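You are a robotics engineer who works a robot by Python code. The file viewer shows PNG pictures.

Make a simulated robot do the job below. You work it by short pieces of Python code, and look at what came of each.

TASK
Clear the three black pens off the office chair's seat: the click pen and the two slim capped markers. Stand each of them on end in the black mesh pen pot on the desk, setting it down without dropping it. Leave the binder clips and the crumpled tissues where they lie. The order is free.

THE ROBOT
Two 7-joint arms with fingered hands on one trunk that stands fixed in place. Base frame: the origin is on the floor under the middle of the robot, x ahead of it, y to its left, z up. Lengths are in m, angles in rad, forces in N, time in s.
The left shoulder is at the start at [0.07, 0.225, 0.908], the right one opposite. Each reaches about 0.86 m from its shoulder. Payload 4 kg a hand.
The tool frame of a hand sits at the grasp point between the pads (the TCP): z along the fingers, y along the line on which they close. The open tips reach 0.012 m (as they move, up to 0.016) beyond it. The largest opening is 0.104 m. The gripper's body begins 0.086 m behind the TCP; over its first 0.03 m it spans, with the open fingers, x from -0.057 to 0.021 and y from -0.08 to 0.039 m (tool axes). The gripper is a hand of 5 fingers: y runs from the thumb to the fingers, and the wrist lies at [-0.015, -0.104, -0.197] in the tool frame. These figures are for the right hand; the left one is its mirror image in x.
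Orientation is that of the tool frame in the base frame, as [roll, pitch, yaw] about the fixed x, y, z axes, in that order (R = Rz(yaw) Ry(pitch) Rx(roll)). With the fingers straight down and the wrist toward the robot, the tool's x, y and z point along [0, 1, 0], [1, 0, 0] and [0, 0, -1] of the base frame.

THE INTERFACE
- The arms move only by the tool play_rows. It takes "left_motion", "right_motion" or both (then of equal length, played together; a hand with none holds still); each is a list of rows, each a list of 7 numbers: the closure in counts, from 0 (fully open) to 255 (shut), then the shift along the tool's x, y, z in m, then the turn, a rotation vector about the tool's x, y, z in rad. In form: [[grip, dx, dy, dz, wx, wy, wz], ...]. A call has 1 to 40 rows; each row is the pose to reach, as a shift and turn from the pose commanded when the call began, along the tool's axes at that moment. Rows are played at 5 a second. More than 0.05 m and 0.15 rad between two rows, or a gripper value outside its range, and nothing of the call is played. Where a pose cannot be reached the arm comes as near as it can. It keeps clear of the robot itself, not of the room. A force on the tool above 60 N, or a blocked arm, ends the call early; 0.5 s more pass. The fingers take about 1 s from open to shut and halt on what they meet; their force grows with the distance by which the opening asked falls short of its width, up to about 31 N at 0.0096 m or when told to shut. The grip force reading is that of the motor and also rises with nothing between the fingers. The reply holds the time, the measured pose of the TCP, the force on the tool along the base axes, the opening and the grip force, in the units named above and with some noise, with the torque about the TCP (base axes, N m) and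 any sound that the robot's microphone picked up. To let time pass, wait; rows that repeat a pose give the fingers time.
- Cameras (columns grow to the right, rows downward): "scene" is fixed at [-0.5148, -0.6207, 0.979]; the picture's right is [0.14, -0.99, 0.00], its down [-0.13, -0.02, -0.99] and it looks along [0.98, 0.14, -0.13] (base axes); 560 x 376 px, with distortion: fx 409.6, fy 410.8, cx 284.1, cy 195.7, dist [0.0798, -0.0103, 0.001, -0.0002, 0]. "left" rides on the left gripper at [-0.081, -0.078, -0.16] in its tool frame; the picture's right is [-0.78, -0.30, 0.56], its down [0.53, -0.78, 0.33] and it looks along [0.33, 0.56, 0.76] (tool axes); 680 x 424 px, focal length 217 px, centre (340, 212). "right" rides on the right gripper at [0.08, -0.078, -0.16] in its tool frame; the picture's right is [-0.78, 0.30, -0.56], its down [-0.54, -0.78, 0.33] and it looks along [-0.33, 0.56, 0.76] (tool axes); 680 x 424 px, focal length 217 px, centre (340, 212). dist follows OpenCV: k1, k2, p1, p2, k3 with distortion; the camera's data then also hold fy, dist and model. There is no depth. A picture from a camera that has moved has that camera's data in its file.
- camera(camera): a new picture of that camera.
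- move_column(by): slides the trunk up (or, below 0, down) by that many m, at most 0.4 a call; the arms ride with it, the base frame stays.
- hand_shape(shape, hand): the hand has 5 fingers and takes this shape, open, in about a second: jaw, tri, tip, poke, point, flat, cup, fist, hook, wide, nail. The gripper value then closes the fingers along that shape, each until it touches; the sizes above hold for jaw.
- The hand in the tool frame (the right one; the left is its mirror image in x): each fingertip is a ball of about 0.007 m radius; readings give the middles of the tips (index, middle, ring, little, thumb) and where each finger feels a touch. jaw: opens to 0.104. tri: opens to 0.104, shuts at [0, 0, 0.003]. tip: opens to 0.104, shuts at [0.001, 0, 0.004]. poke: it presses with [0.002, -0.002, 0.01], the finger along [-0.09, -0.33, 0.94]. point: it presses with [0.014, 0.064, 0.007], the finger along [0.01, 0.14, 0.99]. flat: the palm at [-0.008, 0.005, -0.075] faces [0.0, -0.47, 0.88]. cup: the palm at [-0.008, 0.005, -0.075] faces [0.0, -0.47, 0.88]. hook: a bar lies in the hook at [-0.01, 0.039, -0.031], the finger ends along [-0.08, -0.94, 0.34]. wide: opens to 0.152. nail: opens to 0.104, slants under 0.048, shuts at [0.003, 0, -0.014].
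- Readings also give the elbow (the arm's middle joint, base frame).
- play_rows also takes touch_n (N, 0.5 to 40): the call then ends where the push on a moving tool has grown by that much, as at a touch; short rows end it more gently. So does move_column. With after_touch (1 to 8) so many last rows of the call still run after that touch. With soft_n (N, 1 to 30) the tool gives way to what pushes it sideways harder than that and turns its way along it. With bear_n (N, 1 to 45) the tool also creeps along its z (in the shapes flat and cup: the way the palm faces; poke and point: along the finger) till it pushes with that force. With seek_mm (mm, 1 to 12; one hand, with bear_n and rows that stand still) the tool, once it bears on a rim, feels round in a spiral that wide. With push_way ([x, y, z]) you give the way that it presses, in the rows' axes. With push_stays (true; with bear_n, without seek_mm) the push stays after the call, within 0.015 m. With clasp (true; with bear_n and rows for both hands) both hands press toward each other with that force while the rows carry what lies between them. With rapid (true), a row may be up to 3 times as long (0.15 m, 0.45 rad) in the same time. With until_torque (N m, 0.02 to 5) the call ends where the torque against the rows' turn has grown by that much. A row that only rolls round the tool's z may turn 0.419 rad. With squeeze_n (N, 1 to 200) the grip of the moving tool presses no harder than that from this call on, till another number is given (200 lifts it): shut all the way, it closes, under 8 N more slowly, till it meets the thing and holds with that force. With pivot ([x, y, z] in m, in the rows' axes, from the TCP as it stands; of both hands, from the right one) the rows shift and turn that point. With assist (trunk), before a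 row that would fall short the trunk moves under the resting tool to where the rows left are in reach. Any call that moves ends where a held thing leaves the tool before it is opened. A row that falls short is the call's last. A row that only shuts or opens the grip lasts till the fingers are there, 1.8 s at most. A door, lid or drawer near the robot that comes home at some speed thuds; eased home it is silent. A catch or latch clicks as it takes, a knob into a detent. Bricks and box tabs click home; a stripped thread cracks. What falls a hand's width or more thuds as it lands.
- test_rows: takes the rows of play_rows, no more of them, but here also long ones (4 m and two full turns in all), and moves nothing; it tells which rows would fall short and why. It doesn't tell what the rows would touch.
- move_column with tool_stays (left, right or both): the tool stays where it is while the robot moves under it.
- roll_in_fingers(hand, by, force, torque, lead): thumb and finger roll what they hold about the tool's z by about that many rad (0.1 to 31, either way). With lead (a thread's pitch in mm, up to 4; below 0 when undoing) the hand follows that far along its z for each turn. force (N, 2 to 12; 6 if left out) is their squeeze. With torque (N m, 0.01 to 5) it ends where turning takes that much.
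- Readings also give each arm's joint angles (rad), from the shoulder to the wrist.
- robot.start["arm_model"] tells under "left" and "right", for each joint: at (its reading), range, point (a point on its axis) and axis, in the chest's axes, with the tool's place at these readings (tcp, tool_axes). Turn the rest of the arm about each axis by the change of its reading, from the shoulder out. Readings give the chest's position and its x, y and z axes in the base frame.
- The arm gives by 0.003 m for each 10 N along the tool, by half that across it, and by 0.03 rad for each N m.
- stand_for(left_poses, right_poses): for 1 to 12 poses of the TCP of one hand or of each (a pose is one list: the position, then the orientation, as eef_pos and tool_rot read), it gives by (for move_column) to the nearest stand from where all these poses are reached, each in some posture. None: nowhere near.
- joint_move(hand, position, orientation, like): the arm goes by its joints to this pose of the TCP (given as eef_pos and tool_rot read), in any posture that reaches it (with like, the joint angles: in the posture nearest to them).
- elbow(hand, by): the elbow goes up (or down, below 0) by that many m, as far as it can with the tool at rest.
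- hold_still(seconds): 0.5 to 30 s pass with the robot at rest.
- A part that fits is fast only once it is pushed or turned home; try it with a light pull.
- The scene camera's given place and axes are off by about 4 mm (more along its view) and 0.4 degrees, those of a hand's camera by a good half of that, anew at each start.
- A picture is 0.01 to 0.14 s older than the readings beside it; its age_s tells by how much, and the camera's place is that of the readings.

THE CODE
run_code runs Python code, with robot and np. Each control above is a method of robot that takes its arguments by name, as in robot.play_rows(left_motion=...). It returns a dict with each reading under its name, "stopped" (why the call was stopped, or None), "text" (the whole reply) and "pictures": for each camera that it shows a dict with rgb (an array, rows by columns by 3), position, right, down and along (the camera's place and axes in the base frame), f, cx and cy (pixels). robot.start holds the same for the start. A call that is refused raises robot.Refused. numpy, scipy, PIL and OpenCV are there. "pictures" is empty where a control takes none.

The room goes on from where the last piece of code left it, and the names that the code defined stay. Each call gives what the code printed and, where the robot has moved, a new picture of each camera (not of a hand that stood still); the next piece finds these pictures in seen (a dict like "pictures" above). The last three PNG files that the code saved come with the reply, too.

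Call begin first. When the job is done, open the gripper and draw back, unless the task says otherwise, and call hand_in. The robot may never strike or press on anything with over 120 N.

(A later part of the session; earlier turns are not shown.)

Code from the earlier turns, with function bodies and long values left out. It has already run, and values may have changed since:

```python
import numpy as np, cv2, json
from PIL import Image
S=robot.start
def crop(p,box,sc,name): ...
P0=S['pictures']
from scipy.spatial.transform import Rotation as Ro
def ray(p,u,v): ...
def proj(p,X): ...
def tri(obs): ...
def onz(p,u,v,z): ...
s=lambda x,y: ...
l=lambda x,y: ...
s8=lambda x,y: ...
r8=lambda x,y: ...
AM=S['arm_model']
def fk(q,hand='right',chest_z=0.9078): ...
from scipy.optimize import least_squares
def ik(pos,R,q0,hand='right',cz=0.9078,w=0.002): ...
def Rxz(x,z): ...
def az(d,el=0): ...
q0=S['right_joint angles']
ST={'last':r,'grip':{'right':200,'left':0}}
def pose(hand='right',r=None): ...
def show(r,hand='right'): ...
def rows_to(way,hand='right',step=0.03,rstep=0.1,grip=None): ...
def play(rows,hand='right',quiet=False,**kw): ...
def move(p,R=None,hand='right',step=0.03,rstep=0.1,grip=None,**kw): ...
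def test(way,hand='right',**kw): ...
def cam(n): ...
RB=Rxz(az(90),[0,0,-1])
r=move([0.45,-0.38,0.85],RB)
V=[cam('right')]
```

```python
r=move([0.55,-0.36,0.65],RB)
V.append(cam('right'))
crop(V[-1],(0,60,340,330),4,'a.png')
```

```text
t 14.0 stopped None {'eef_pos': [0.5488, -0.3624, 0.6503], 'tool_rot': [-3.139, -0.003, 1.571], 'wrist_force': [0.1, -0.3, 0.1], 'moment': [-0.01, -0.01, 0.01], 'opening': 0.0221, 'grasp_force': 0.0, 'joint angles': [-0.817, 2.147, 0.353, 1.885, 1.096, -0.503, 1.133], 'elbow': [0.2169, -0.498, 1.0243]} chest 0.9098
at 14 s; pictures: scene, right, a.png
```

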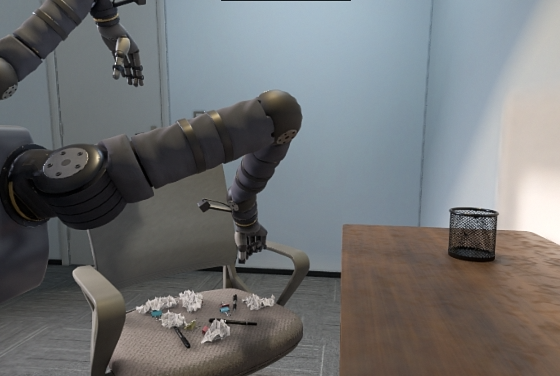

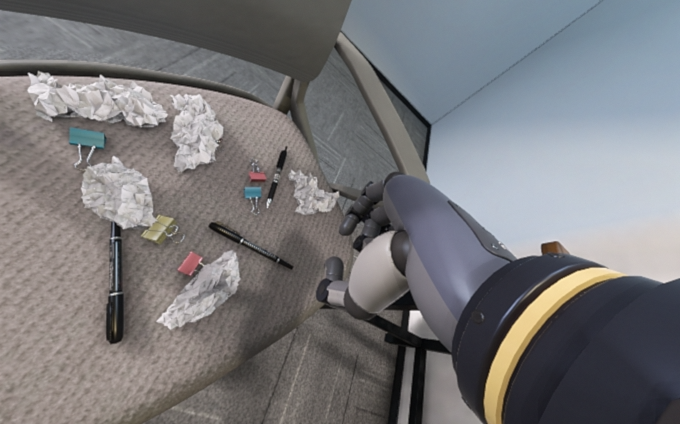

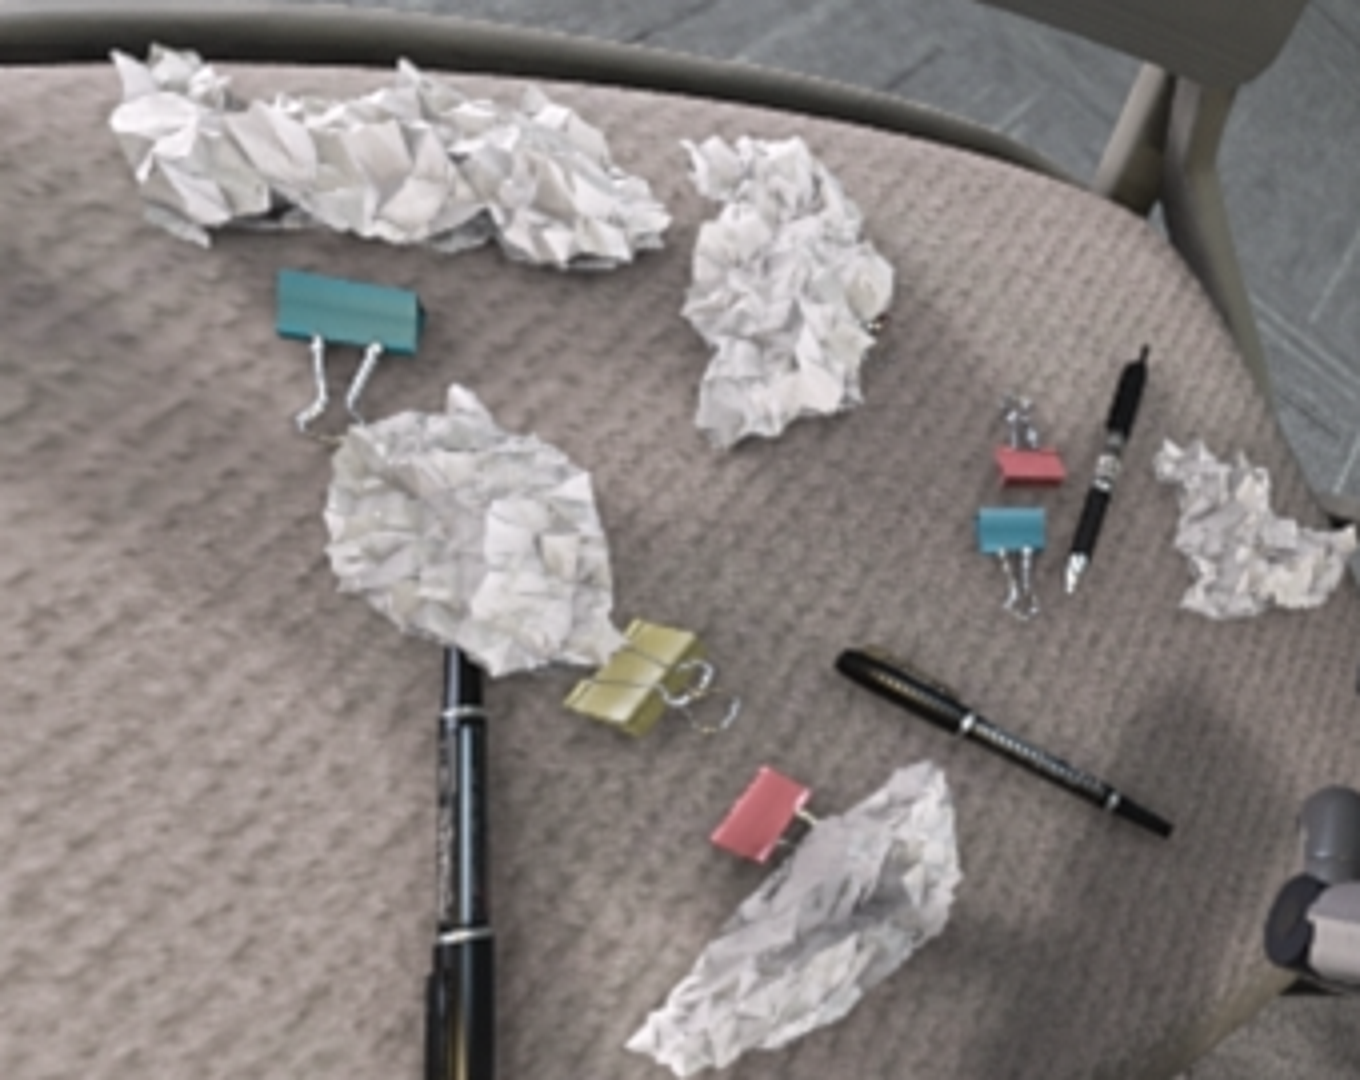

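```python
def ortho(p,z,xr,yr,res=0.0004,name=None,grid=0.02):
    # picture: up = +x, left = +y
    xs=np.arange(xr[1],xr[0],-res); ys=np.arange(yr[1],yr[0],-res)
    Y,X=np.meshgrid(ys,xs); D=np.stack([X,Y,np.full_like(X,z)],-1)-np.array(p['position'])
    a=D@np.array(p['along']); a=np.where(a>1e-3,a,np.nan)
    u=p['cx']+p['f']*(D@np.array(p['right']))/a; v=p['cy']+p['f']*(D@np.array(p['down']))/a
    im=cv2.remap(p['rgb'],np.nan_to_num(u,nan=-9).astype('f4'),np.nan_to_num(v,nan=-9).astype('f4'),cv2.INTER_CUBIC)
    if grid:
        ov=im.copy()
        for x in np.arange(np.ceil(xr[0]/grid)*grid,xr[1],grid):
            j=int(round((xr[1]-x)/res)); cv2.line(ov,(0,j),(im.shape[1],j),(255,255,0),1); cv2.putText(im,'%.2f'%x,(2,j-2),0,0.4,(255,255,0),1);cv2.putText(ov,'%.2f'%x,(2,j-2),0,0.4,(255,255,0),1)
        for y in np.arange(np.ceil(yr[0]/grid)*grid,yr[1],grid):
            j=int(round((yr[1]-y)/res)); cv2.line(ov,(j,0),(j,im.shape[0]),(255,255,0),1); cv2.putText(im,'%.2f'%y,(j+2,12),0,0.4,(255,255,0),1); cv2.putText(ov,'%.2f'%y,(j+2,12),0,0.4,(255,255,0),1)
        im=cv2.addWeighted(im,0.7,ov,0.3,0)
    if name: Image.fromarray(im).save(name)
    return im
ortho(V[1],0.476,(0.38,0.82),(-0.44,-0.06),name='a.png')
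crop(V[0],(140,140,300,280),7,'b.png')
crop(V[1],(190,130,330,290),7,'c.png')
```

```text
at 14 s; pictures: a.png, b.png, c.png
```

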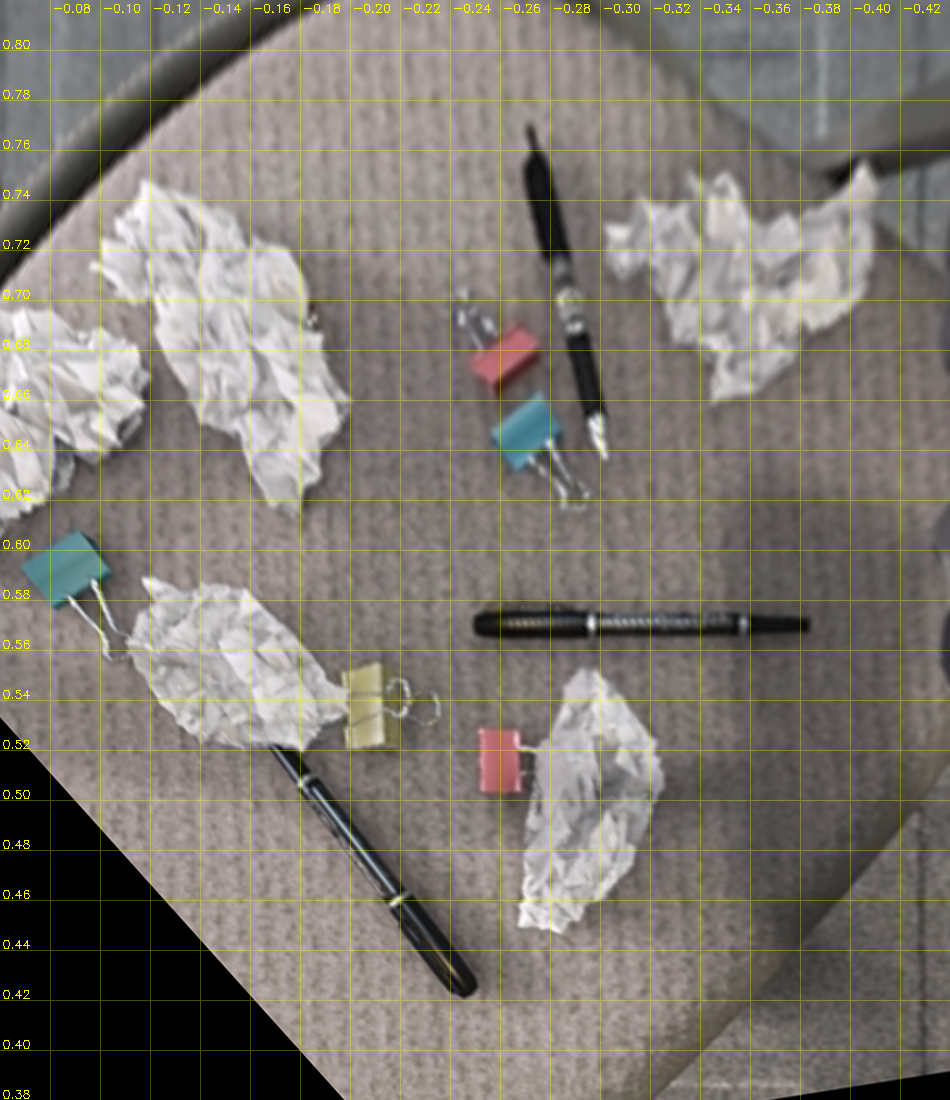

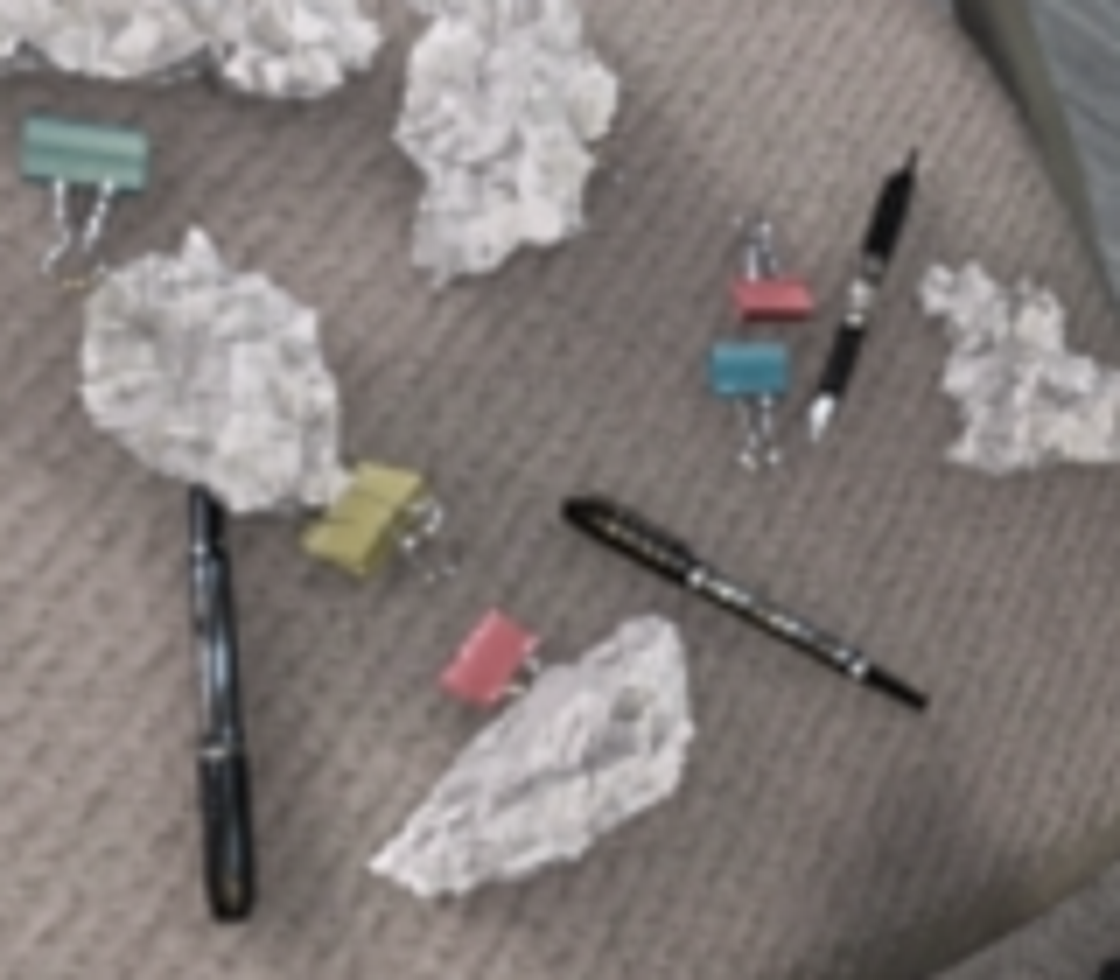

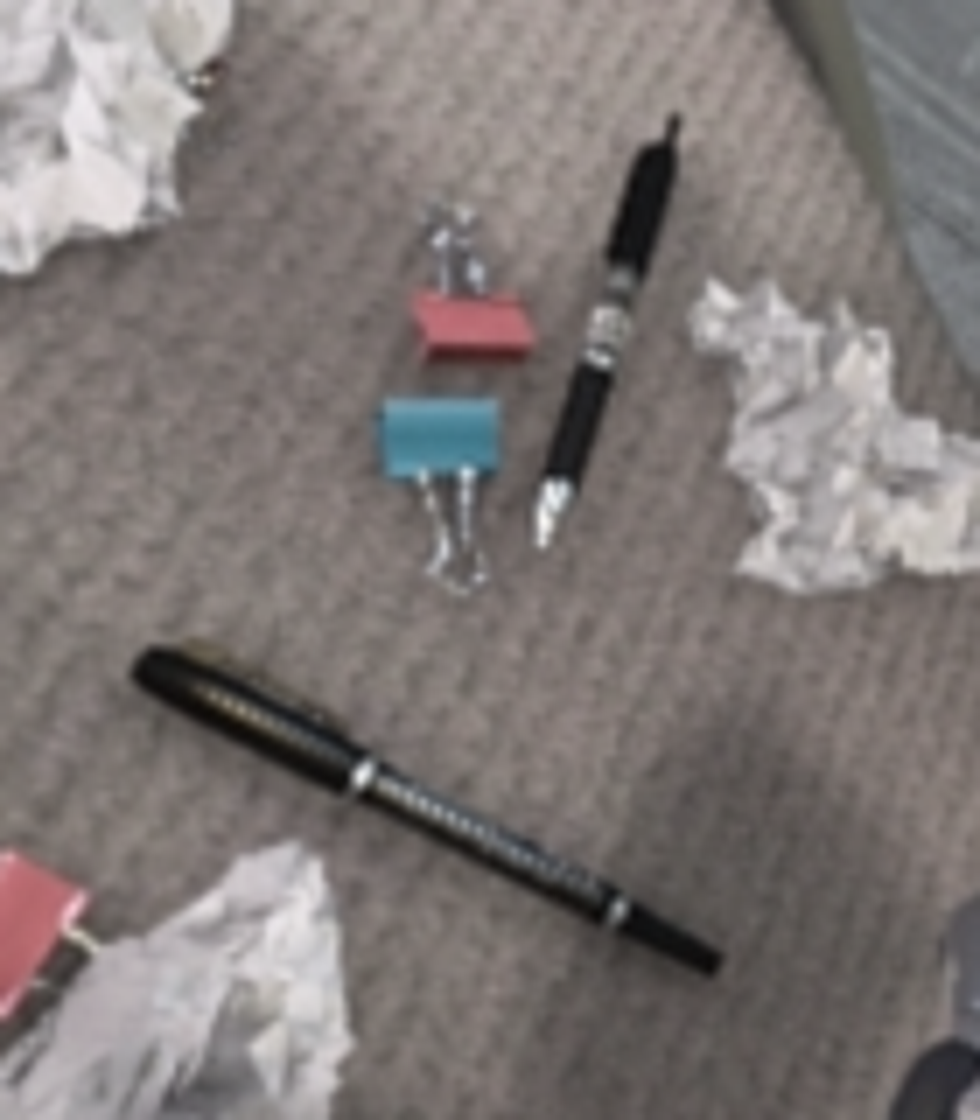

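```python
v0=lambda x,y:(V[0],140+x/7-.5,140+y/7-.5)
v1=lambda x,y:(V[1],190+x/7-.5,130+y/7-.5)
print('B ring1',tri([v0(696,576),v1(364,776)]))
print('B ring2',tri([v0(857,664),v1(617,910)]))
print('B end',tri([v0(926,704),v1(718,966)]))
print('B cap',tri([v0(563,506),v1(136,664)]))
print('C tip',tri([v0(815,442),v1(541,548)]))
print('C btn',tri([v0(915,150),v1(677,114)]))
RP=Rxz([0,0,-1],az(-90,-20))
way=[([0.47,-0.45,0.88],RB),([0.42,-0.62,1.0],Rxz([0,1,0],az(-90,-60))),([0.40,-0.80,1.0],RP)]
test(way,step=0.04,rstep=0.12)
r=play(rows_to(way,step=0.04,rstep=0.12))
W=[cam('right')]
```

```text
B ring1 (array([ 0.5702, -0.2966,  0.4774]), [[0.0, -0.0], [-0.1, 0.0]])
B ring2 (array([ 0.5709, -0.357 ,  0.4763]), [[-0.1, 0.1], [0.2, -0.1]])
B end (array([ 0.5731, -0.3861,  0.4681]), [[-0.2, 0.1], [0.3, -0.2]])
B cap (array([ 0.568 , -0.2501,  0.4798]), [[-0.2, -0.1], [0.3, 0.2]])
C tip (array([ 0.6508, -0.3041,  0.4471]), [[-0.0, 0.0], [0.0, -0.0]])
C btn (array([ 0.7822, -0.2712,  0.4626]), [[-0.1, -0.1], [0.1, 0.1]])
every row is in reach
right fingertips at the last pose, as now bent (base frame): [[0.418, -0.784, 1.006], [0.395, -0.756, 1.026], [0.392, -0.753, 1.045], [0.391, -0.751, 1.058], [0.38, -0.782, 1.005]]
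t 18.4 stopped None {'eef_pos': [0.3991, -0.7956, 1.0026], 'tool_rot': [3.129, 1.229, 1.557], 'wrist_force': [-0.3, 0.1, 1.2], 'moment': [-0.01, 0.0, 0.01], 'opening': 0.0221, 'grasp_force': 0.0, 'joint angles': [0.602, 2.054, -0.529, 1.56, 0.948, -0.756, -0.288], 'elbow': [0.0002, -0.5228, 1.0361]} chest 0.9079
at 18 s; pictures: scene, right
```

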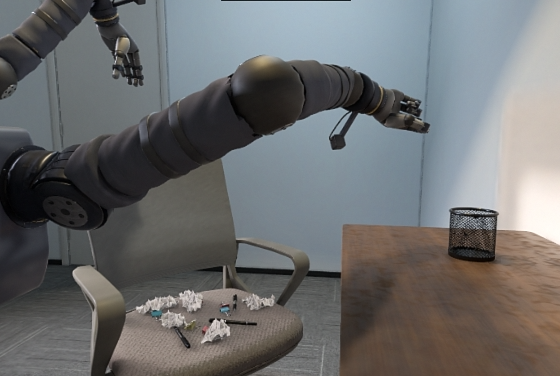

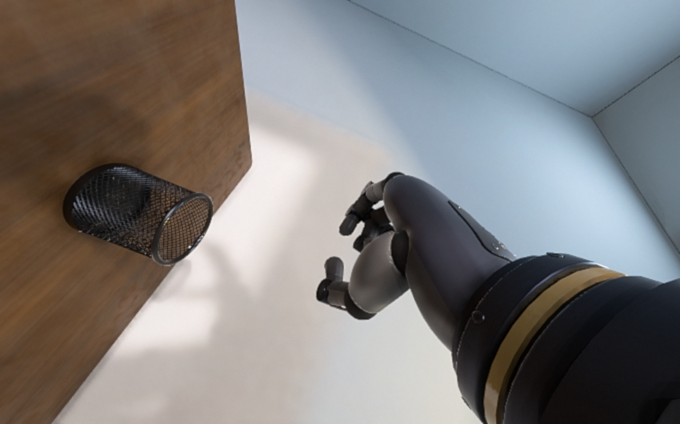

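```python
r=move([0.44,-0.88,1.0],Rxz([0,0,-1],az(-90,-50)))
W.append(cam('right')); SC=cam('scene')
crop(W[0],(50,140,230,280),6,'a.png')
c=proj(W[1],[0.394,-0.888,0.79]).astype(int);print(c)
box1=(c[0]-90,c[1]-80,c[0]+90,c[1]+80)
crop(W[1],box1,6,'b.png')
crop(SC,(370,80,530,280),6,'c.png')
```

```text
t 20.3 stopped None {'eef_pos': [0.4358, -0.8755, 1.0012], 'tool_rot': [-3.139, 0.737, 1.577], 'wrist_force': [-0.4, -0.2, 1.0], 'moment': [0.01, -0.05, -0.03], 'opening': 0.0221, 'grasp_force': 0.1, 'joint angles': [-0.653, 2.115, 0.497, 0.209, 2.143, -1.033, -1.285], 'elbow': [0.1914, -0.5021, 1.0376]} chest 0.908
   > right hand out of reach, approached as far as the arm can: row 6 (row 6: the arm is stretched; short by 0.007 m and 0.035 rad)
[157 257]
at 20 s; pictures: scene, right, a.png, b.png, c.png
```

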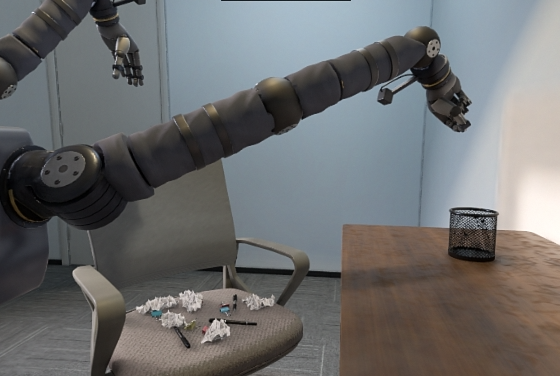

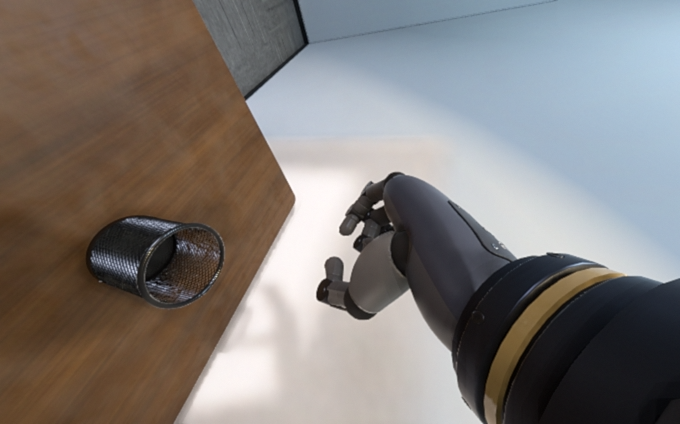

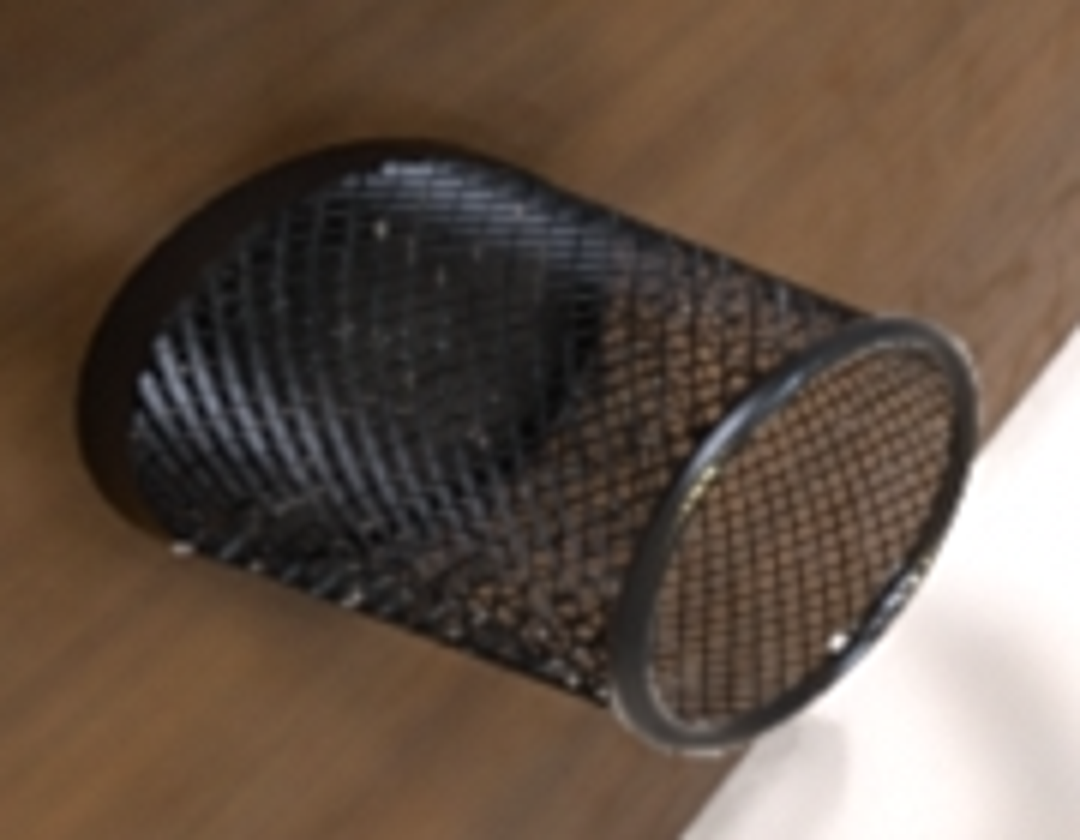

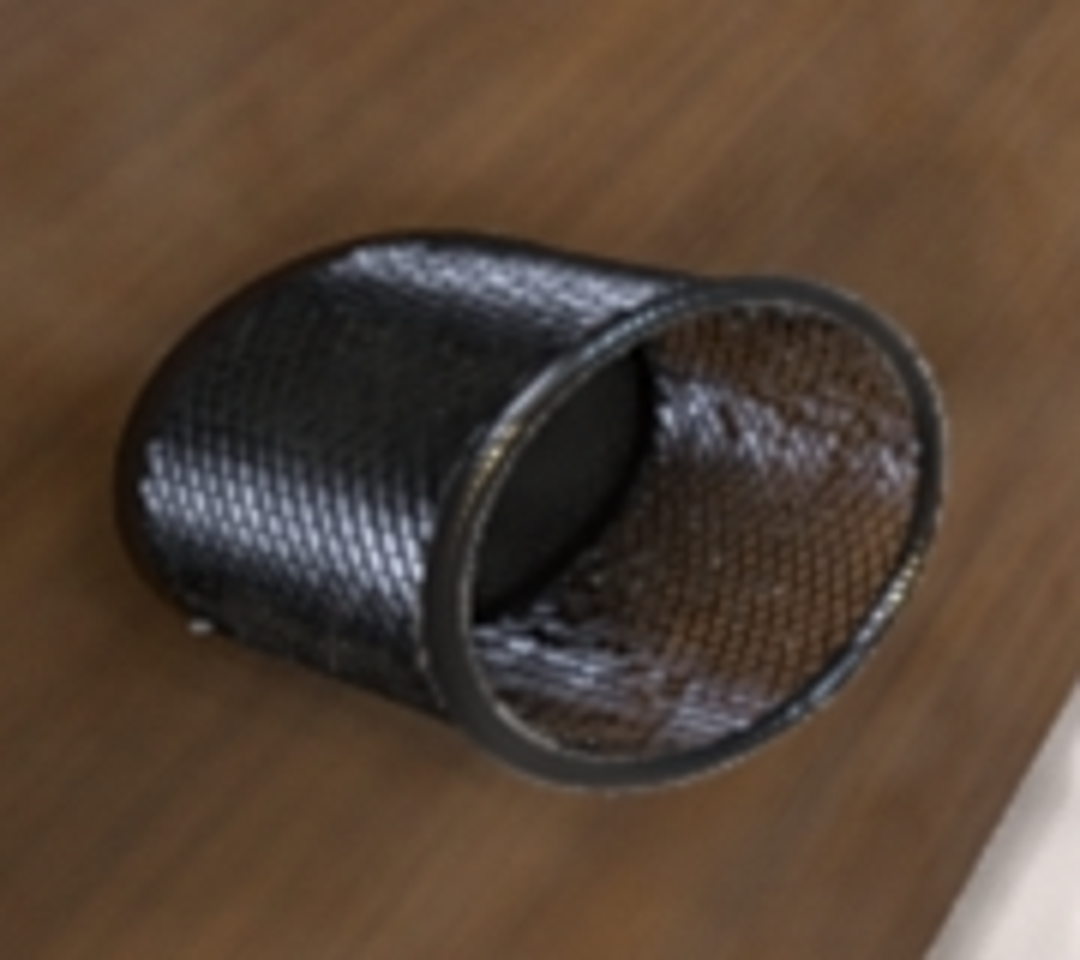

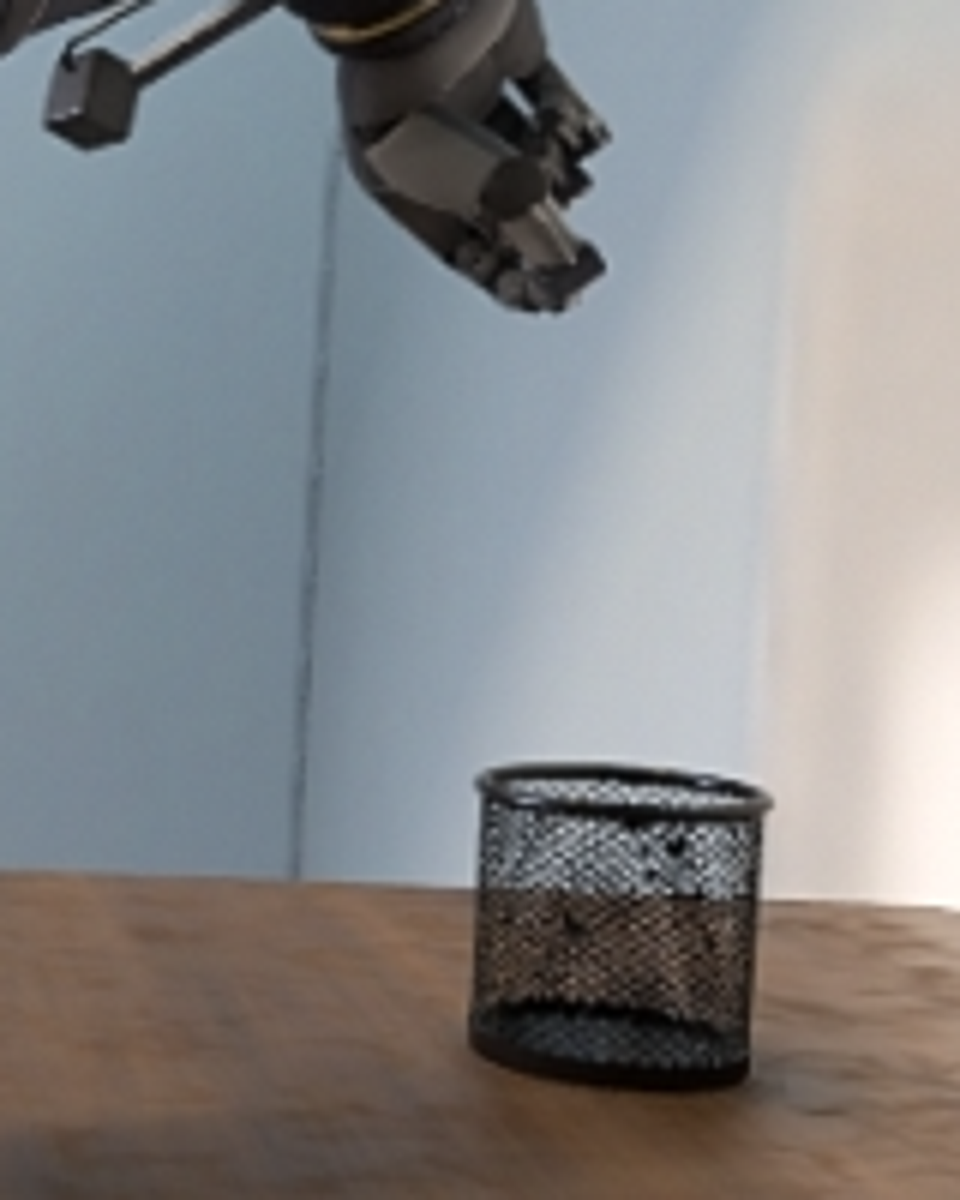

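```python
w0=lambda x,y:(W[0],50+x/6-.5,140+y/6-.5)
w1=lambda x,y:(W[1],box1[0]+x/6-.5,box1[1]+y/6-.5)
sc=lambda x,y:(SC,370+x/6-.5,80+y/6-.5)
rim=[w0(*a) for a in [(895,328),(950,355),(967,420),(935,540),(850,655),(760,725),(690,738),(635,700),(632,620),(665,530),(720,440),(800,372)]]
rim+=[w1(*a) for a in [(760,290),(860,315),(920,400),(928,500),(885,615),(800,710),(700,762),(610,775),(510,745),(450,660),(448,560),(490,450),(570,360),(660,312)]]
rims=[sc(*a) for a in [(481,781),(768,803),(600,768),(700,779),(560,806),(680,815)]]
base=[w0(*a) for a in [(400,138),(300,160),(200,215),(120,305),(78,400),(100,490)]]+[w1(*a) for a in [(420,230),(320,255),(220,315),(140,405),(114,490),(135,570)]]
bases=[sc(*a) for a in [(500,1064),(560,1078),(640,1087),(720,1085)]]
def circ_res(c,z,rad,obs):
    th=np.linspace(0,2*np.pi,720); out=[]
    for p,u,v in obs:
        o,d=ray(p,u,v); X=np.c_[c[0]+rad*np.cos(th),c[1]+rad*np.sin(th),np.full_like(th,z)]-o
        X/=np.linalg.norm(X,axis=1)[:,None]; out.append(np.min(np.linalg.norm(X-d,axis=1))*p['f'])
    return np.array(out)
for rr,bb in ((rim,base),(rim+rims,base+bases)):
    s_=least_squares(lambda x:np.r_[circ_res(x[:2],x[2],x[3],rr),circ_res(x[:2],x[4],x[5],bb)],[0.394,-0.888,0.835,0.045,0.74,0.043],diff_step=1e-4,x_scale=0.01)
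    print(s_.x,np.round(s_.fun,1))
```

```text
[ 0.3971 -0.8917  0.8343  0.0434  0.742   0.0434] [0.9 0.4 0.3 0.5 0.  0.  0.8 0.4 0.2 0.2 0.5 0.  0.4 0.2 0.7 0.3 0.2 0.5
 0.2 0.1 0.1 0.1 0.1 0.2 0.3 0.4 0.7 0.3 0.1 0.3 0.1 0.1 0.1 0.5 0.7 0.2
 0.3 0.5]
[ 0.3971 -0.8916  0.8343  0.0435  0.7401  0.0424] [0.9 0.4 0.3 0.5 0.  0.1 0.8 0.4 0.2 0.2 0.4 0.1 0.4 0.2 0.7 0.3 0.2 0.5
 0.2 0.1 0.1 0.1 0.2 0.1 0.2 0.5 1.3 0.1 0.4 0.  0.5 0.5 0.8 0.1 0.4 0.7
 0.2 0.1 0.2 0.4 0.7 0.2 0.4 0.7 0.9 0.4 0.1 0. ]
at 20 s; pictures: none, as the robot has not moved
```

```python
POT=np.array([0.3971,-0.8916]); 
way=[([0.42,-0.62,1.0],Rxz([0,1,0],az(-90,-60))),([0.47,-0.45,0.88],RB),([0.5705,-0.368,0.62],RB)]
test(way,step=0.04,rstep=0.12)
r=play(rows_to(way,step=0.04,rstep=0.12))
r=move([0.5705,-0.368,0.52],RB,step=0.02)
print(r['right_fingertips'])
def mark(p,pts,box,sc,name,cols=None):
    im=Image.fromarray(p['rgb']).crop(box); im=np.array(im.resize((im.width*sc,im.height*sc),Image.BICUBIC))
    for i,X in enumerate(pts):
        u,v=proj(p,X); c=(int((u+.5-box[0])*sc),int((v+.5-box[1])*sc)); cv2.circle(im,c,3,(255,0,0) if cols is None else cols[i],-1)
    Image.fromarray(im).save(name)
def tips(r=None,hand='right'):
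    r=r or ST['last'];p,R=pose(hand,r);return [p+R@np.array(t) for t in r[hand+'_fingertips']]
V.append(cam('right'))
T=tips()
mark(V[-1],[T[0],T[4],[0.5709,-0.357,0.4763],[0.5702,-0.2966,0.4774],[0.5705,-0.3835,0.476]],(120,160,400,360),4,'a.png')
```

```text
every row is in reach
right fingertips at the last pose, as now bent (base frame): [[0.593, -0.367, 0.634], [0.57, -0.377, 0.667], [0.567, -0.394, 0.676], [0.566, -0.405, 0.682], [0.555, -0.366, 0.635]]
t 25.4 stopped None {'eef_pos': [0.5746, -0.368, 0.6197], 'tool_rot': [3.14, 0.001, 1.568], 'wrist_force': [0.3, 0.3, 0.8], 'moment': [-0.01, 0.01, -0.01], 'opening': 0.0221, 'grasp_force': 0.0, 'joint angles': [-0.965, 2.208, 0.403, 1.761, 1.061, -0.428, 1.18], 'elbow': [0.2439, -0.4833, 1.0069]} chest 0.9078
t 27.0 stopped None {'eef_pos': [0.5706, -0.3691, 0.5259], 'tool_rot': [3.14, 0.001, 1.568], 'wrist_force': [0.6, 1.0, -0.6], 'moment': [0.01, 0.0, 0.01], 'opening': 0.0221, 'grasp_force': 0.1, 'joint angles': [-1.164, 2.498, 0.143, 1.644, -0.003, -0.267, 2.491], 'elbow': [0.319, -0.4195, 0.9962]} chest 0.91
   > right hand out of reach, approached as far as the arm can: row 5 (row 5: joint 1 at its end (1 is at the shoulder); short by 0.006 m and 0.0 rad)
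[[0.0021, 0.0198, -0.0147], [-0.0077, -0.0038, -0.0465], [-0.0249, -0.0065, -0.0559], [-0.0355, -0.0072, -0.0618], [0.003, -0.0188, -0.015]]
at 27 s; pictures: scene, right, a.png
```

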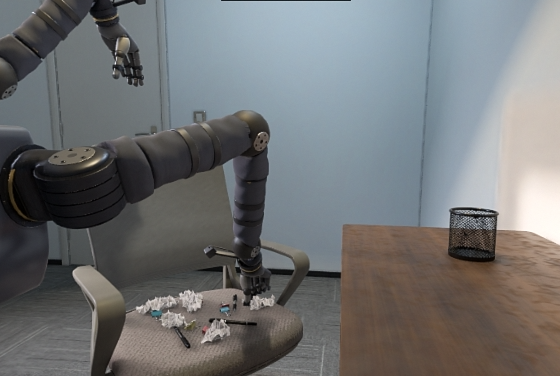

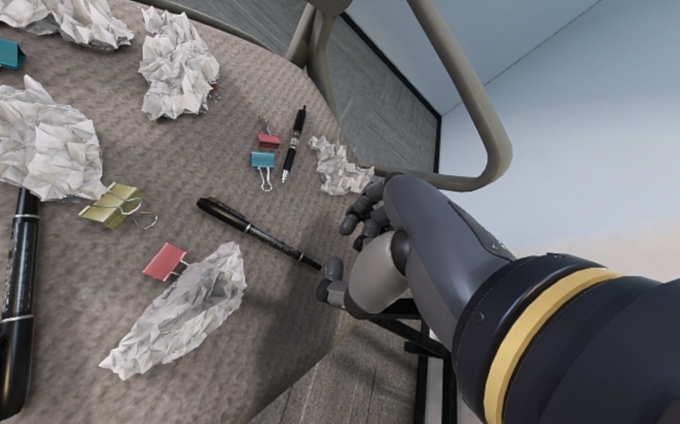

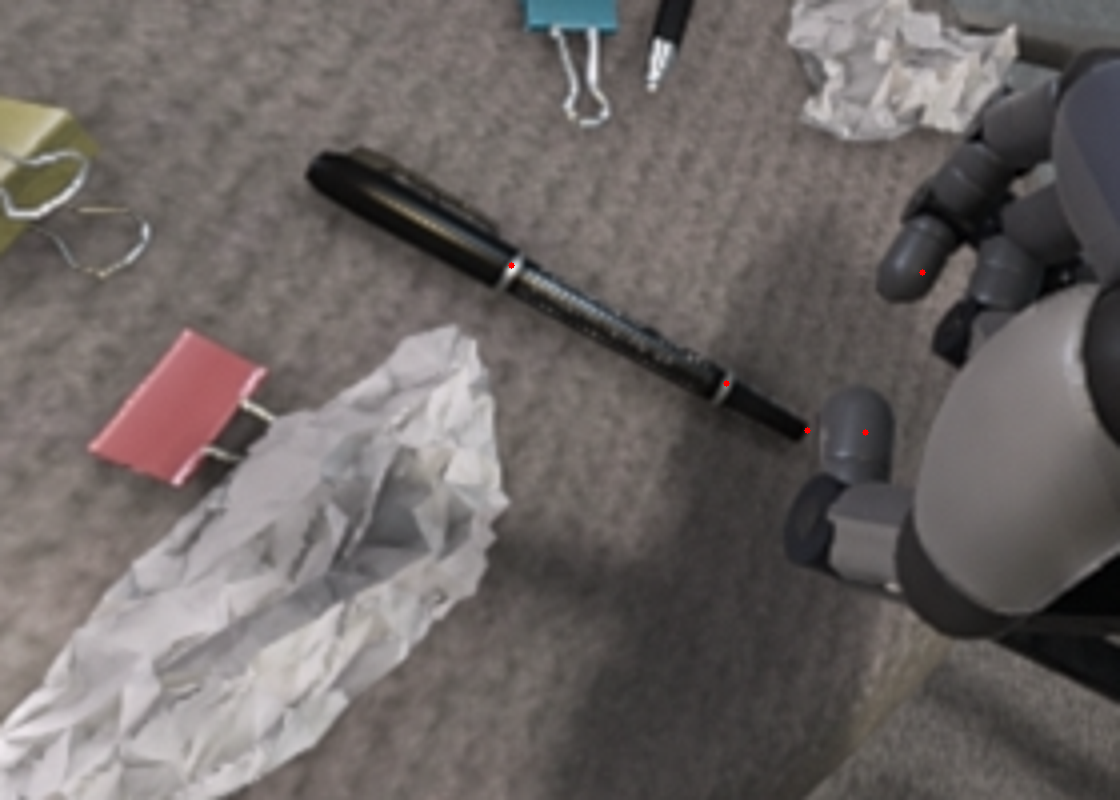

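```python
r=robot.elbow(hand='right',by=-0.1); ST['last']=r; show(r)
v2=lambda x,y:(V[2],120+x/4-.5,160+y/4-.5)
print('B ring1',tri([v0(696,576),v1(364,776),v2(510,271)]))
print('B ring2',tri([v0(857,664),v1(617,910),v2(723,387)]))
print('B end',tri([v0(926,704),v1(718,966),v2(803,433)]))
print('B cap',tri([v0(563,506),v1(136,664),v2(308,167)]))
print('C tip',tri([v0(815,442),v1(541,548),v2(651,92)]))
r=move([0.5705,-0.368,0.50],RB,step=0.01)
V.append(cam('right'))
T=tips()
mark(V[-1],[T[0],T[4],[0.5709,-0.357,0.4763],[0.5702,-0.2966,0.4774],[0.5705,-0.3835,0.476]],(140,140,420,340),4,'a.png')
crop(cam('scene'),(190,260,310,350),8,'b.png')
```

```text
t 27.5 stopped None {'eef_pos': [0.5708, -0.3688, 0.526], 'tool_rot': [3.14, 0.001, 1.568], 'wrist_force': [-0.1, 0.1, 0.4], 'moment': [-0.02, 0.02, 0.0], 'opening': 0.0221, 'grasp_force': 0.0, 'joint angles': [-1.164, 2.498, 0.145, 1.644, 0.0, -0.267, 2.487], 'elbow': [0.319, -0.4195, 0.9962]} chest 0.9099
   > right hand out of reach, approached as far as the arm can: row 1
B ring1 (array([ 0.5715, -0.2968,  0.4724]), [[0.0, 0.2], [-0.2, 0.2], [0.2, -0.8]])
B ring2 (array([ 0.5712, -0.3574,  0.4741]), [[-0.2, 0.3], [-0.0, 0.0], [0.4, -0.7]])
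B end (array([ 0.5729, -0.3862,  0.4679]), [[-0.3, 0.3], [0.2, -0.0], [0.2, -0.5]])
B cap (array([ 0.5705, -0.2493,  0.4711]), [[-0.4, 0.1], [0.3, 0.3], [0.6, -0.7]])
C tip (array([ 0.6441, -0.3036,  0.4607]), [[-0.1, -0.1], [0.2, 0.0], [-0.0, 0.1]])
t 28.1 stopped None {'eef_pos': [0.5693, -0.3683, 0.5233], 'tool_rot': [3.14, 0.001, 1.568], 'wrist_force': [0.1, 1.0, -0.5], 'moment': [0.03, -0.01, 0.01], 'opening': 0.0221, 'grasp_force': 0.0, 'joint angles': [-1.161, 2.555, 0.082, 1.644, -0.176, -0.278, 2.726], 'elbow': [0.3322, -0.4073, 0.9999]} chest 0.9074
   > right hand out of reach, approached as far as the arm can: row 1 (row 1: joint 1, 2 at its end (1 is at the shoulder); short by 0.006 m and 0.0 rad)
at 28 s; pictures: scene, a.png, b.png
```

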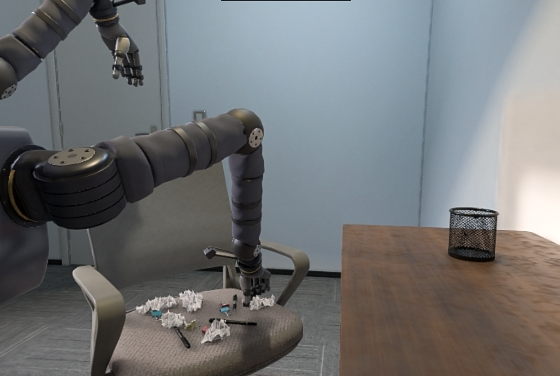

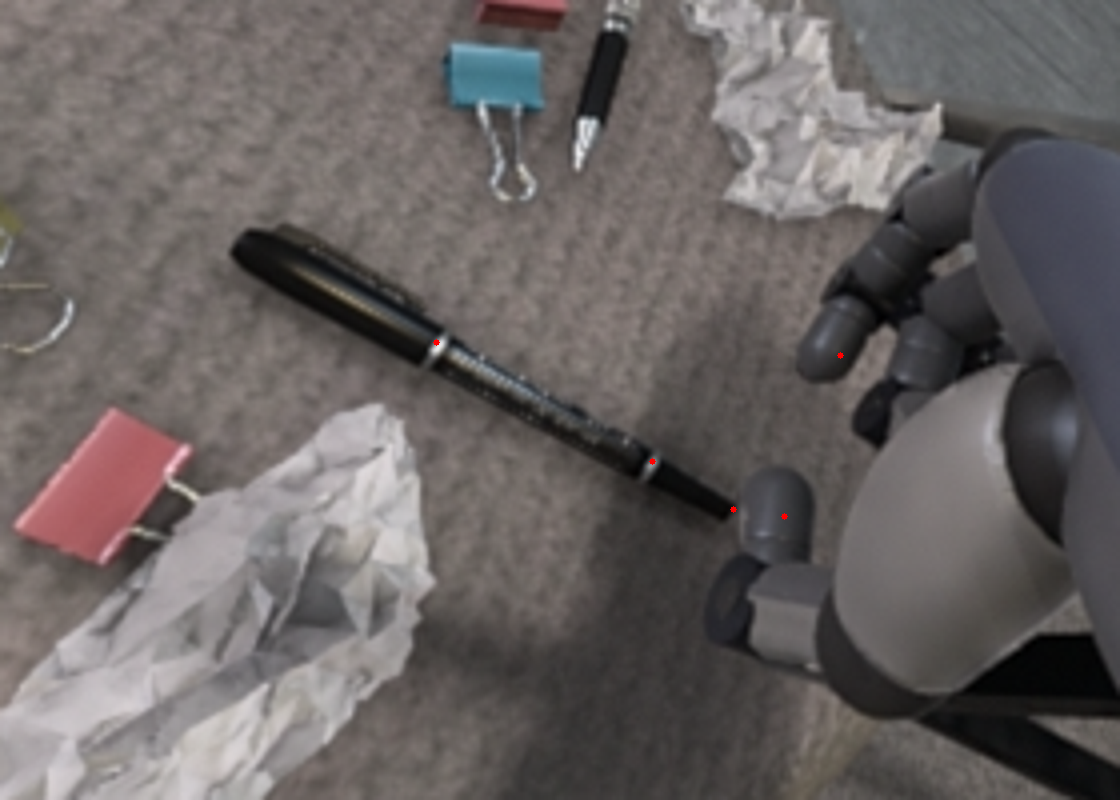

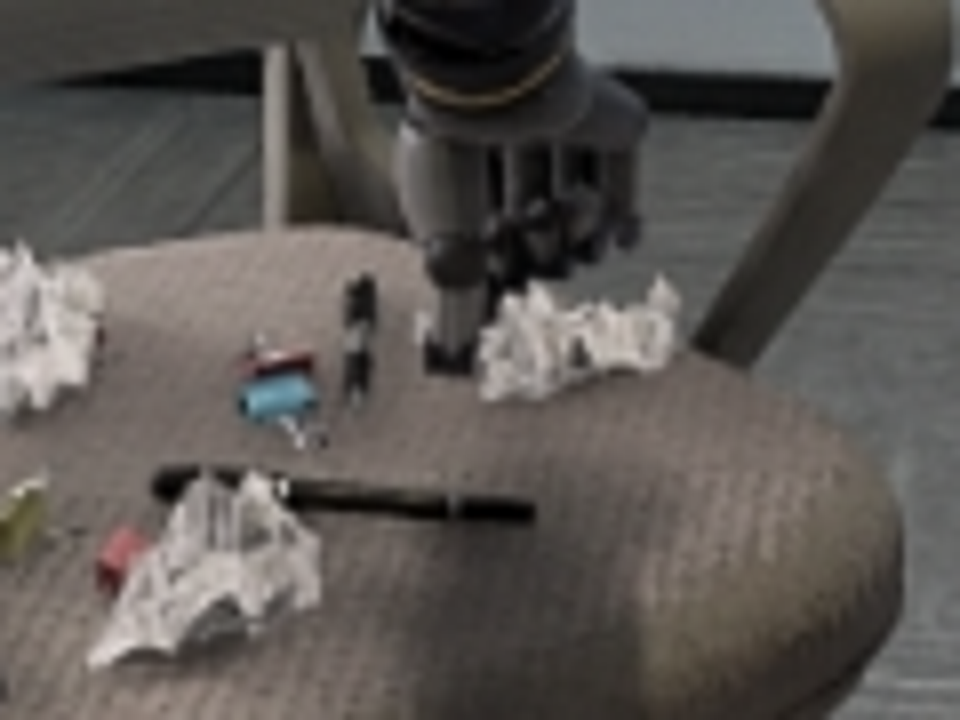

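```python
qn=ST['last']['right_joint angles']
for name,pos,R in [('A',[0.435,-0.236,0.462],Rxz(az(38.7),[0,0,-1])),('B',[0.5705,-0.368,0.462],RB),('C',[0.66,-0.298,0.462],Rxz(az(13),[0,0,-1]))]:
    for cz in (0.66,0.72,0.78,0.84,0.9):
        for qq in ([-0.8,2.15,0.35,1.88,1.1,-0.5,1.1],[1.0,1.1,-1.2,1.6,0.6,-1,1]):
            q,e=ik(np.array(pos),R,qq,cz=cz)
            print(name,cz,np.round(q,2),round(e,4),'elbow',np.round(fk(q,chest_z=cz)[2][3],2))
```

```text
A 0.66 [-0.79  2.55  0.68  2.31  1.35 -1.36  2.45] 0.0001 elbow [ 0.28 -0.4   0.85]
A 0.66 [ 1.58  0.89 -1.58  2.31  1.07 -1.99  2.22] 0.0001 elbow [ 0.29 -0.47  0.66]
A 0.72 [-1.01  2.55  0.69  2.29  1.17 -1.39  2.56] 0.0001 elbow [ 0.31 -0.4   0.86]
A 0.72 [ 1.31  0.88 -1.51  2.29  0.84 -1.99  2.19] 0.0001 elbow [ 0.29 -0.47  0.66]
A 0.78 [-1.13  2.55  0.62  2.25  1.01 -1.33  2.64] 0.014 elbow [ 0.33 -0.4   0.88]
A 0.78 [ 0.96  0.85 -1.33  2.23  0.56 -1.99  2.08] 0.0001 elbow [ 0.26 -0.46  0.65]
A 0.84 [-1.13  2.55  0.47  2.23  0.9  -1.15  2.69] 0.0513 elbow [ 0.33 -0.4   0.94]
A 0.84 [ 0.7   0.8  -1.21  2.13  0.34 -1.91  1.98] 0.0 elbow [ 0.23 -0.45  0.66]
A 0.9 [-1.13  2.55  0.35  2.19  0.81 -1.    2.73] 0.0937 elbow [ 0.33 -0.4   1.  ]
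A 0.9 [ 0.61  0.76 -1.24  2.    0.23 -1.78  2.  ] 0.0 elbow [ 0.22 -0.44  0.7 ]
B 0.66 [-0.71  2.16  0.4   1.81  1.41 -0.58  0.84] 0.0 elbow [ 0.21 -0.49  0.79]
B 0.66 [ 1.17  1.21 -1.07  1.81  1.11 -1.17  0.6 ] 0.0 elbow [ 0.19 -0.53  0.62]
B 0.72 [-0.86  2.2   0.37  1.79  1.19 -0.45  1.06] 0.0 elbow [ 0.23 -0.49  0.84]
B 0.72 [ 1.07  1.21 -1.14  1.79  1.02 -1.03  0.65] 0.0 elbow [ 0.19 -0.53  0.66]
B 0.78 [-1.08  2.18  0.47  1.74  0.94 -0.43  1.25] 0.0 elbow [ 0.25 -0.49  0.86]
B 0.78 [ 0.99  1.18 -1.21  1.74  0.93 -0.9   0.71] 0.0 elbow [ 0.19 -0.52  0.71]
B 0.84 [-1.13  2.55  0.08  1.66 -0.13 -0.26  2.66] 0.0027 elbow [ 0.33 -0.41  0.94]
B 0.84 [ 0.92  1.13 -1.27  1.65  0.83 -0.77  0.76] 0.0 elbow [ 0.2  -0.51  0.75]
B 0.9 [-1.13  2.55  0.04  1.71 -0.24 -0.31  2.78] 0.057 elbow [ 0.33 -0.41  1.  ]
B 0.9 [ 0.84  1.05 -1.31  1.53  0.73 -0.65  0.81] 0.0 elbow [ 0.21 -0.5   0.78]
C 0.66 [-1.13  2.55  0.9   1.45  1.42 -1.45  2.12] 0.0469 elbow [ 0.33 -0.4   0.77]
C 0.66 [ 1.33  0.48 -1.12  1.19  0.58 -1.99  1.75] 0.0 elbow [ 0.36 -0.36  0.6 ]
C 0.72 [-1.13  2.55  0.76  1.51  1.42 -1.29  2.21] 0.0655 elbow [ 0.33 -0.4   0.83]
C 0.72 [ 1.23  0.47 -1.13  1.17  0.55 -1.9   1.8 ] 0.0 elbow [ 0.36 -0.36  0.63]
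C 0.78 [-1.13  2.55  0.63  1.57  1.4  -1.14  2.29] 0.0911 elbow [ 0.33 -0.4   0.88]
C 0.78 [ 1.15  0.45 -1.15  1.11  0.51 -1.79  1.84] 0.0 elbow [ 0.35 -0.35  0.66]
C 0.84 [-1.13  2.55  0.52  1.62  1.36 -1.    2.37] 0.123 elbow [ 0.33 -0.4   0.94]
C 0.84 [ 1.07  0.41 -1.17  1.    0.48 -1.67  1.87] 0.0 elbow [ 0.35 -0.34  0.7 ]
C 0.9 [-1.13  2.55  0.43  1.66  1.32 -0.88  2.44] 0.1603 elbow [ 0.33 -0.4   1.  ]
C 0.9 [ 1.02  0.33 -1.2   0.82  0.45 -1.52  1.89] 0.0 elbow [ 0.34 -0.31  0.74]
at 28 s; pictures: none, as the robot has not moved
```

```python
r=play(rows_to([([0.56,-0.368,0.62],RB),([0.50,-0.37,0.80],RB)],step=0.04))
qq,e=ik(np.array([0.50,-0.37,0.78]),RB,[1.2,1.1,-1.3,1.8,0.9,-1.0,0.8]); print(qq,e,fk(qq)[2][3])
def eul(R): return Ro.from_matrix(R).as_euler('xyz').tolist()
r=robot.joint_move(hand='right',position=[0.50,-0.37,0.78],orientation=eul(RB),like=qq.tolist()); ST['last']=r; show(r)
```

```text
t 30.3 stopped None {'eef_pos': [0.4995, -0.3706, 0.8009], 'tool_rot': [3.141, -0.007, 1.573], 'wrist_force': [0.2, -0.5, -0.3], 'moment': [-0.02, -0.01, -0.03], 'opening': 0.0221, 'grasp_force': 0.1, 'joint angles': [-0.155, 2.314, -0.024, 2.021, 1.792, -0.525, 0.641], 'elbow': [0.1228, -0.4691, 1.1269]} chest 0.9072
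[ 1.3844  1.4081 -1.1368  2.0392  1.277  -1.2827  0.6452] 1.1859831490095544e-05 [ 0.1415 -0.5475  0.903 ]
t 33.8 stopped None {'eef_pos': [0.5009, -0.3696, 0.781], 'tool_rot': [3.14, 0.003, 1.57], 'wrist_force': [0.0, 0.7, -0.3], 'moment': [0.02, 0.0, 0.0], 'opening': 0.0221, 'grasp_force': 0.1, 'joint angles': [1.299, 1.407, -1.049, 2.046, 1.264, -1.29, 0.644], 'elbow': [0.1409, -0.5496, 0.9009]} chest 0.91
at 34 s; pictures: scene, right
```

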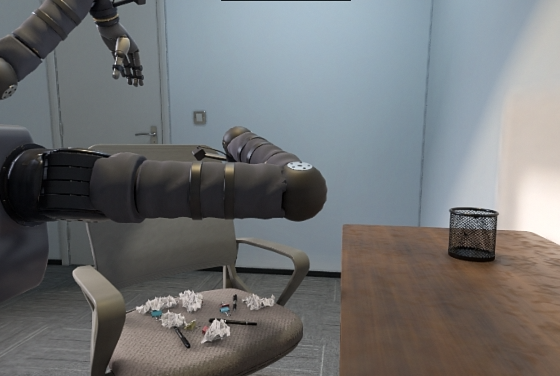

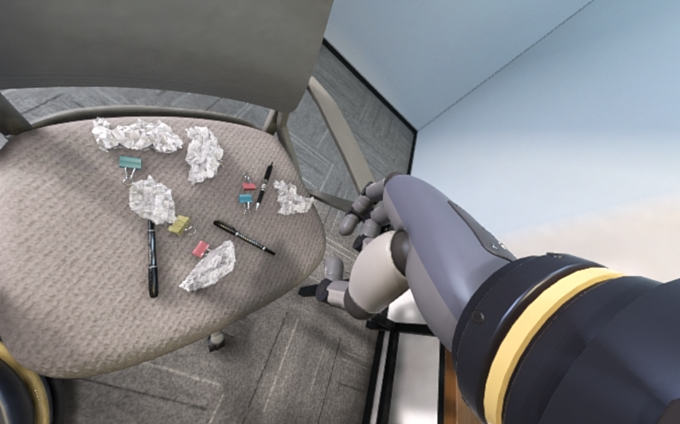

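```python
r=move([0.55,-0.368,0.66],RB,step=0.03)
r=move([0.571,-0.368,0.57],RB,step=0.03)
r=move([0.571,-0.368,0.495],RB,step=0.015)
V.append(cam('right'))
T=tips()
mark(V[-1],[T[0],T[4],[0.5712,-0.3574,0.474],[0.5712,-0.2968,0.474],[0.5712,-0.385,0.474]],(160,140,420,340),4,'a.png')
```

```text
t 35.2 stopped None {'eef_pos': [0.5499, -0.3696, 0.6581], 'tool_rot': [3.141, -0.002, 1.57], 'wrist_force': [-0.5, -0.9, -0.3], 'moment': [-0.01, -0.01, 0.01], 'opening': 0.0221, 'grasp_force': 0.1, 'joint angles': [1.136, 1.285, -1.22, 1.88, 1.042, -1.016, 0.696], 'elbow': [0.1717, -0.5393, 0.8683]} chest 0.9079
t 36.5 stopped None {'eef_pos': [0.5688, -0.3663, 0.5715], 'tool_rot': [3.141, -0.002, 1.57], 'wrist_force': [-0.4, 1.3, 0.9], 'moment': [-0.02, 0.0, 0.03], 'opening': 0.0221, 'grasp_force': 0.1, 'joint angles': [0.995, 1.171, -1.269, 1.726, 0.89, -0.85, 0.745], 'elbow': [0.195, -0.5194, 0.8317]} chest 0.908
t 38.2 stopped None {'eef_pos': [0.5718, -0.3683, 0.4945], 'tool_rot': [3.141, -0.002, 1.57], 'wrist_force': [-0.4, -0.7, 0.8], 'moment': [0.01, 0.02, 0.01], 'opening': 0.0221, 'grasp_force': 0.0, 'joint angles': [0.887, 1.082, -1.321, 1.574, 0.77, -0.693, 0.801], 'elbow': [0.2079, -0.5066, 0.8061]} chest 0.9103
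at 38 s; pictures: scene, right, a.png
```

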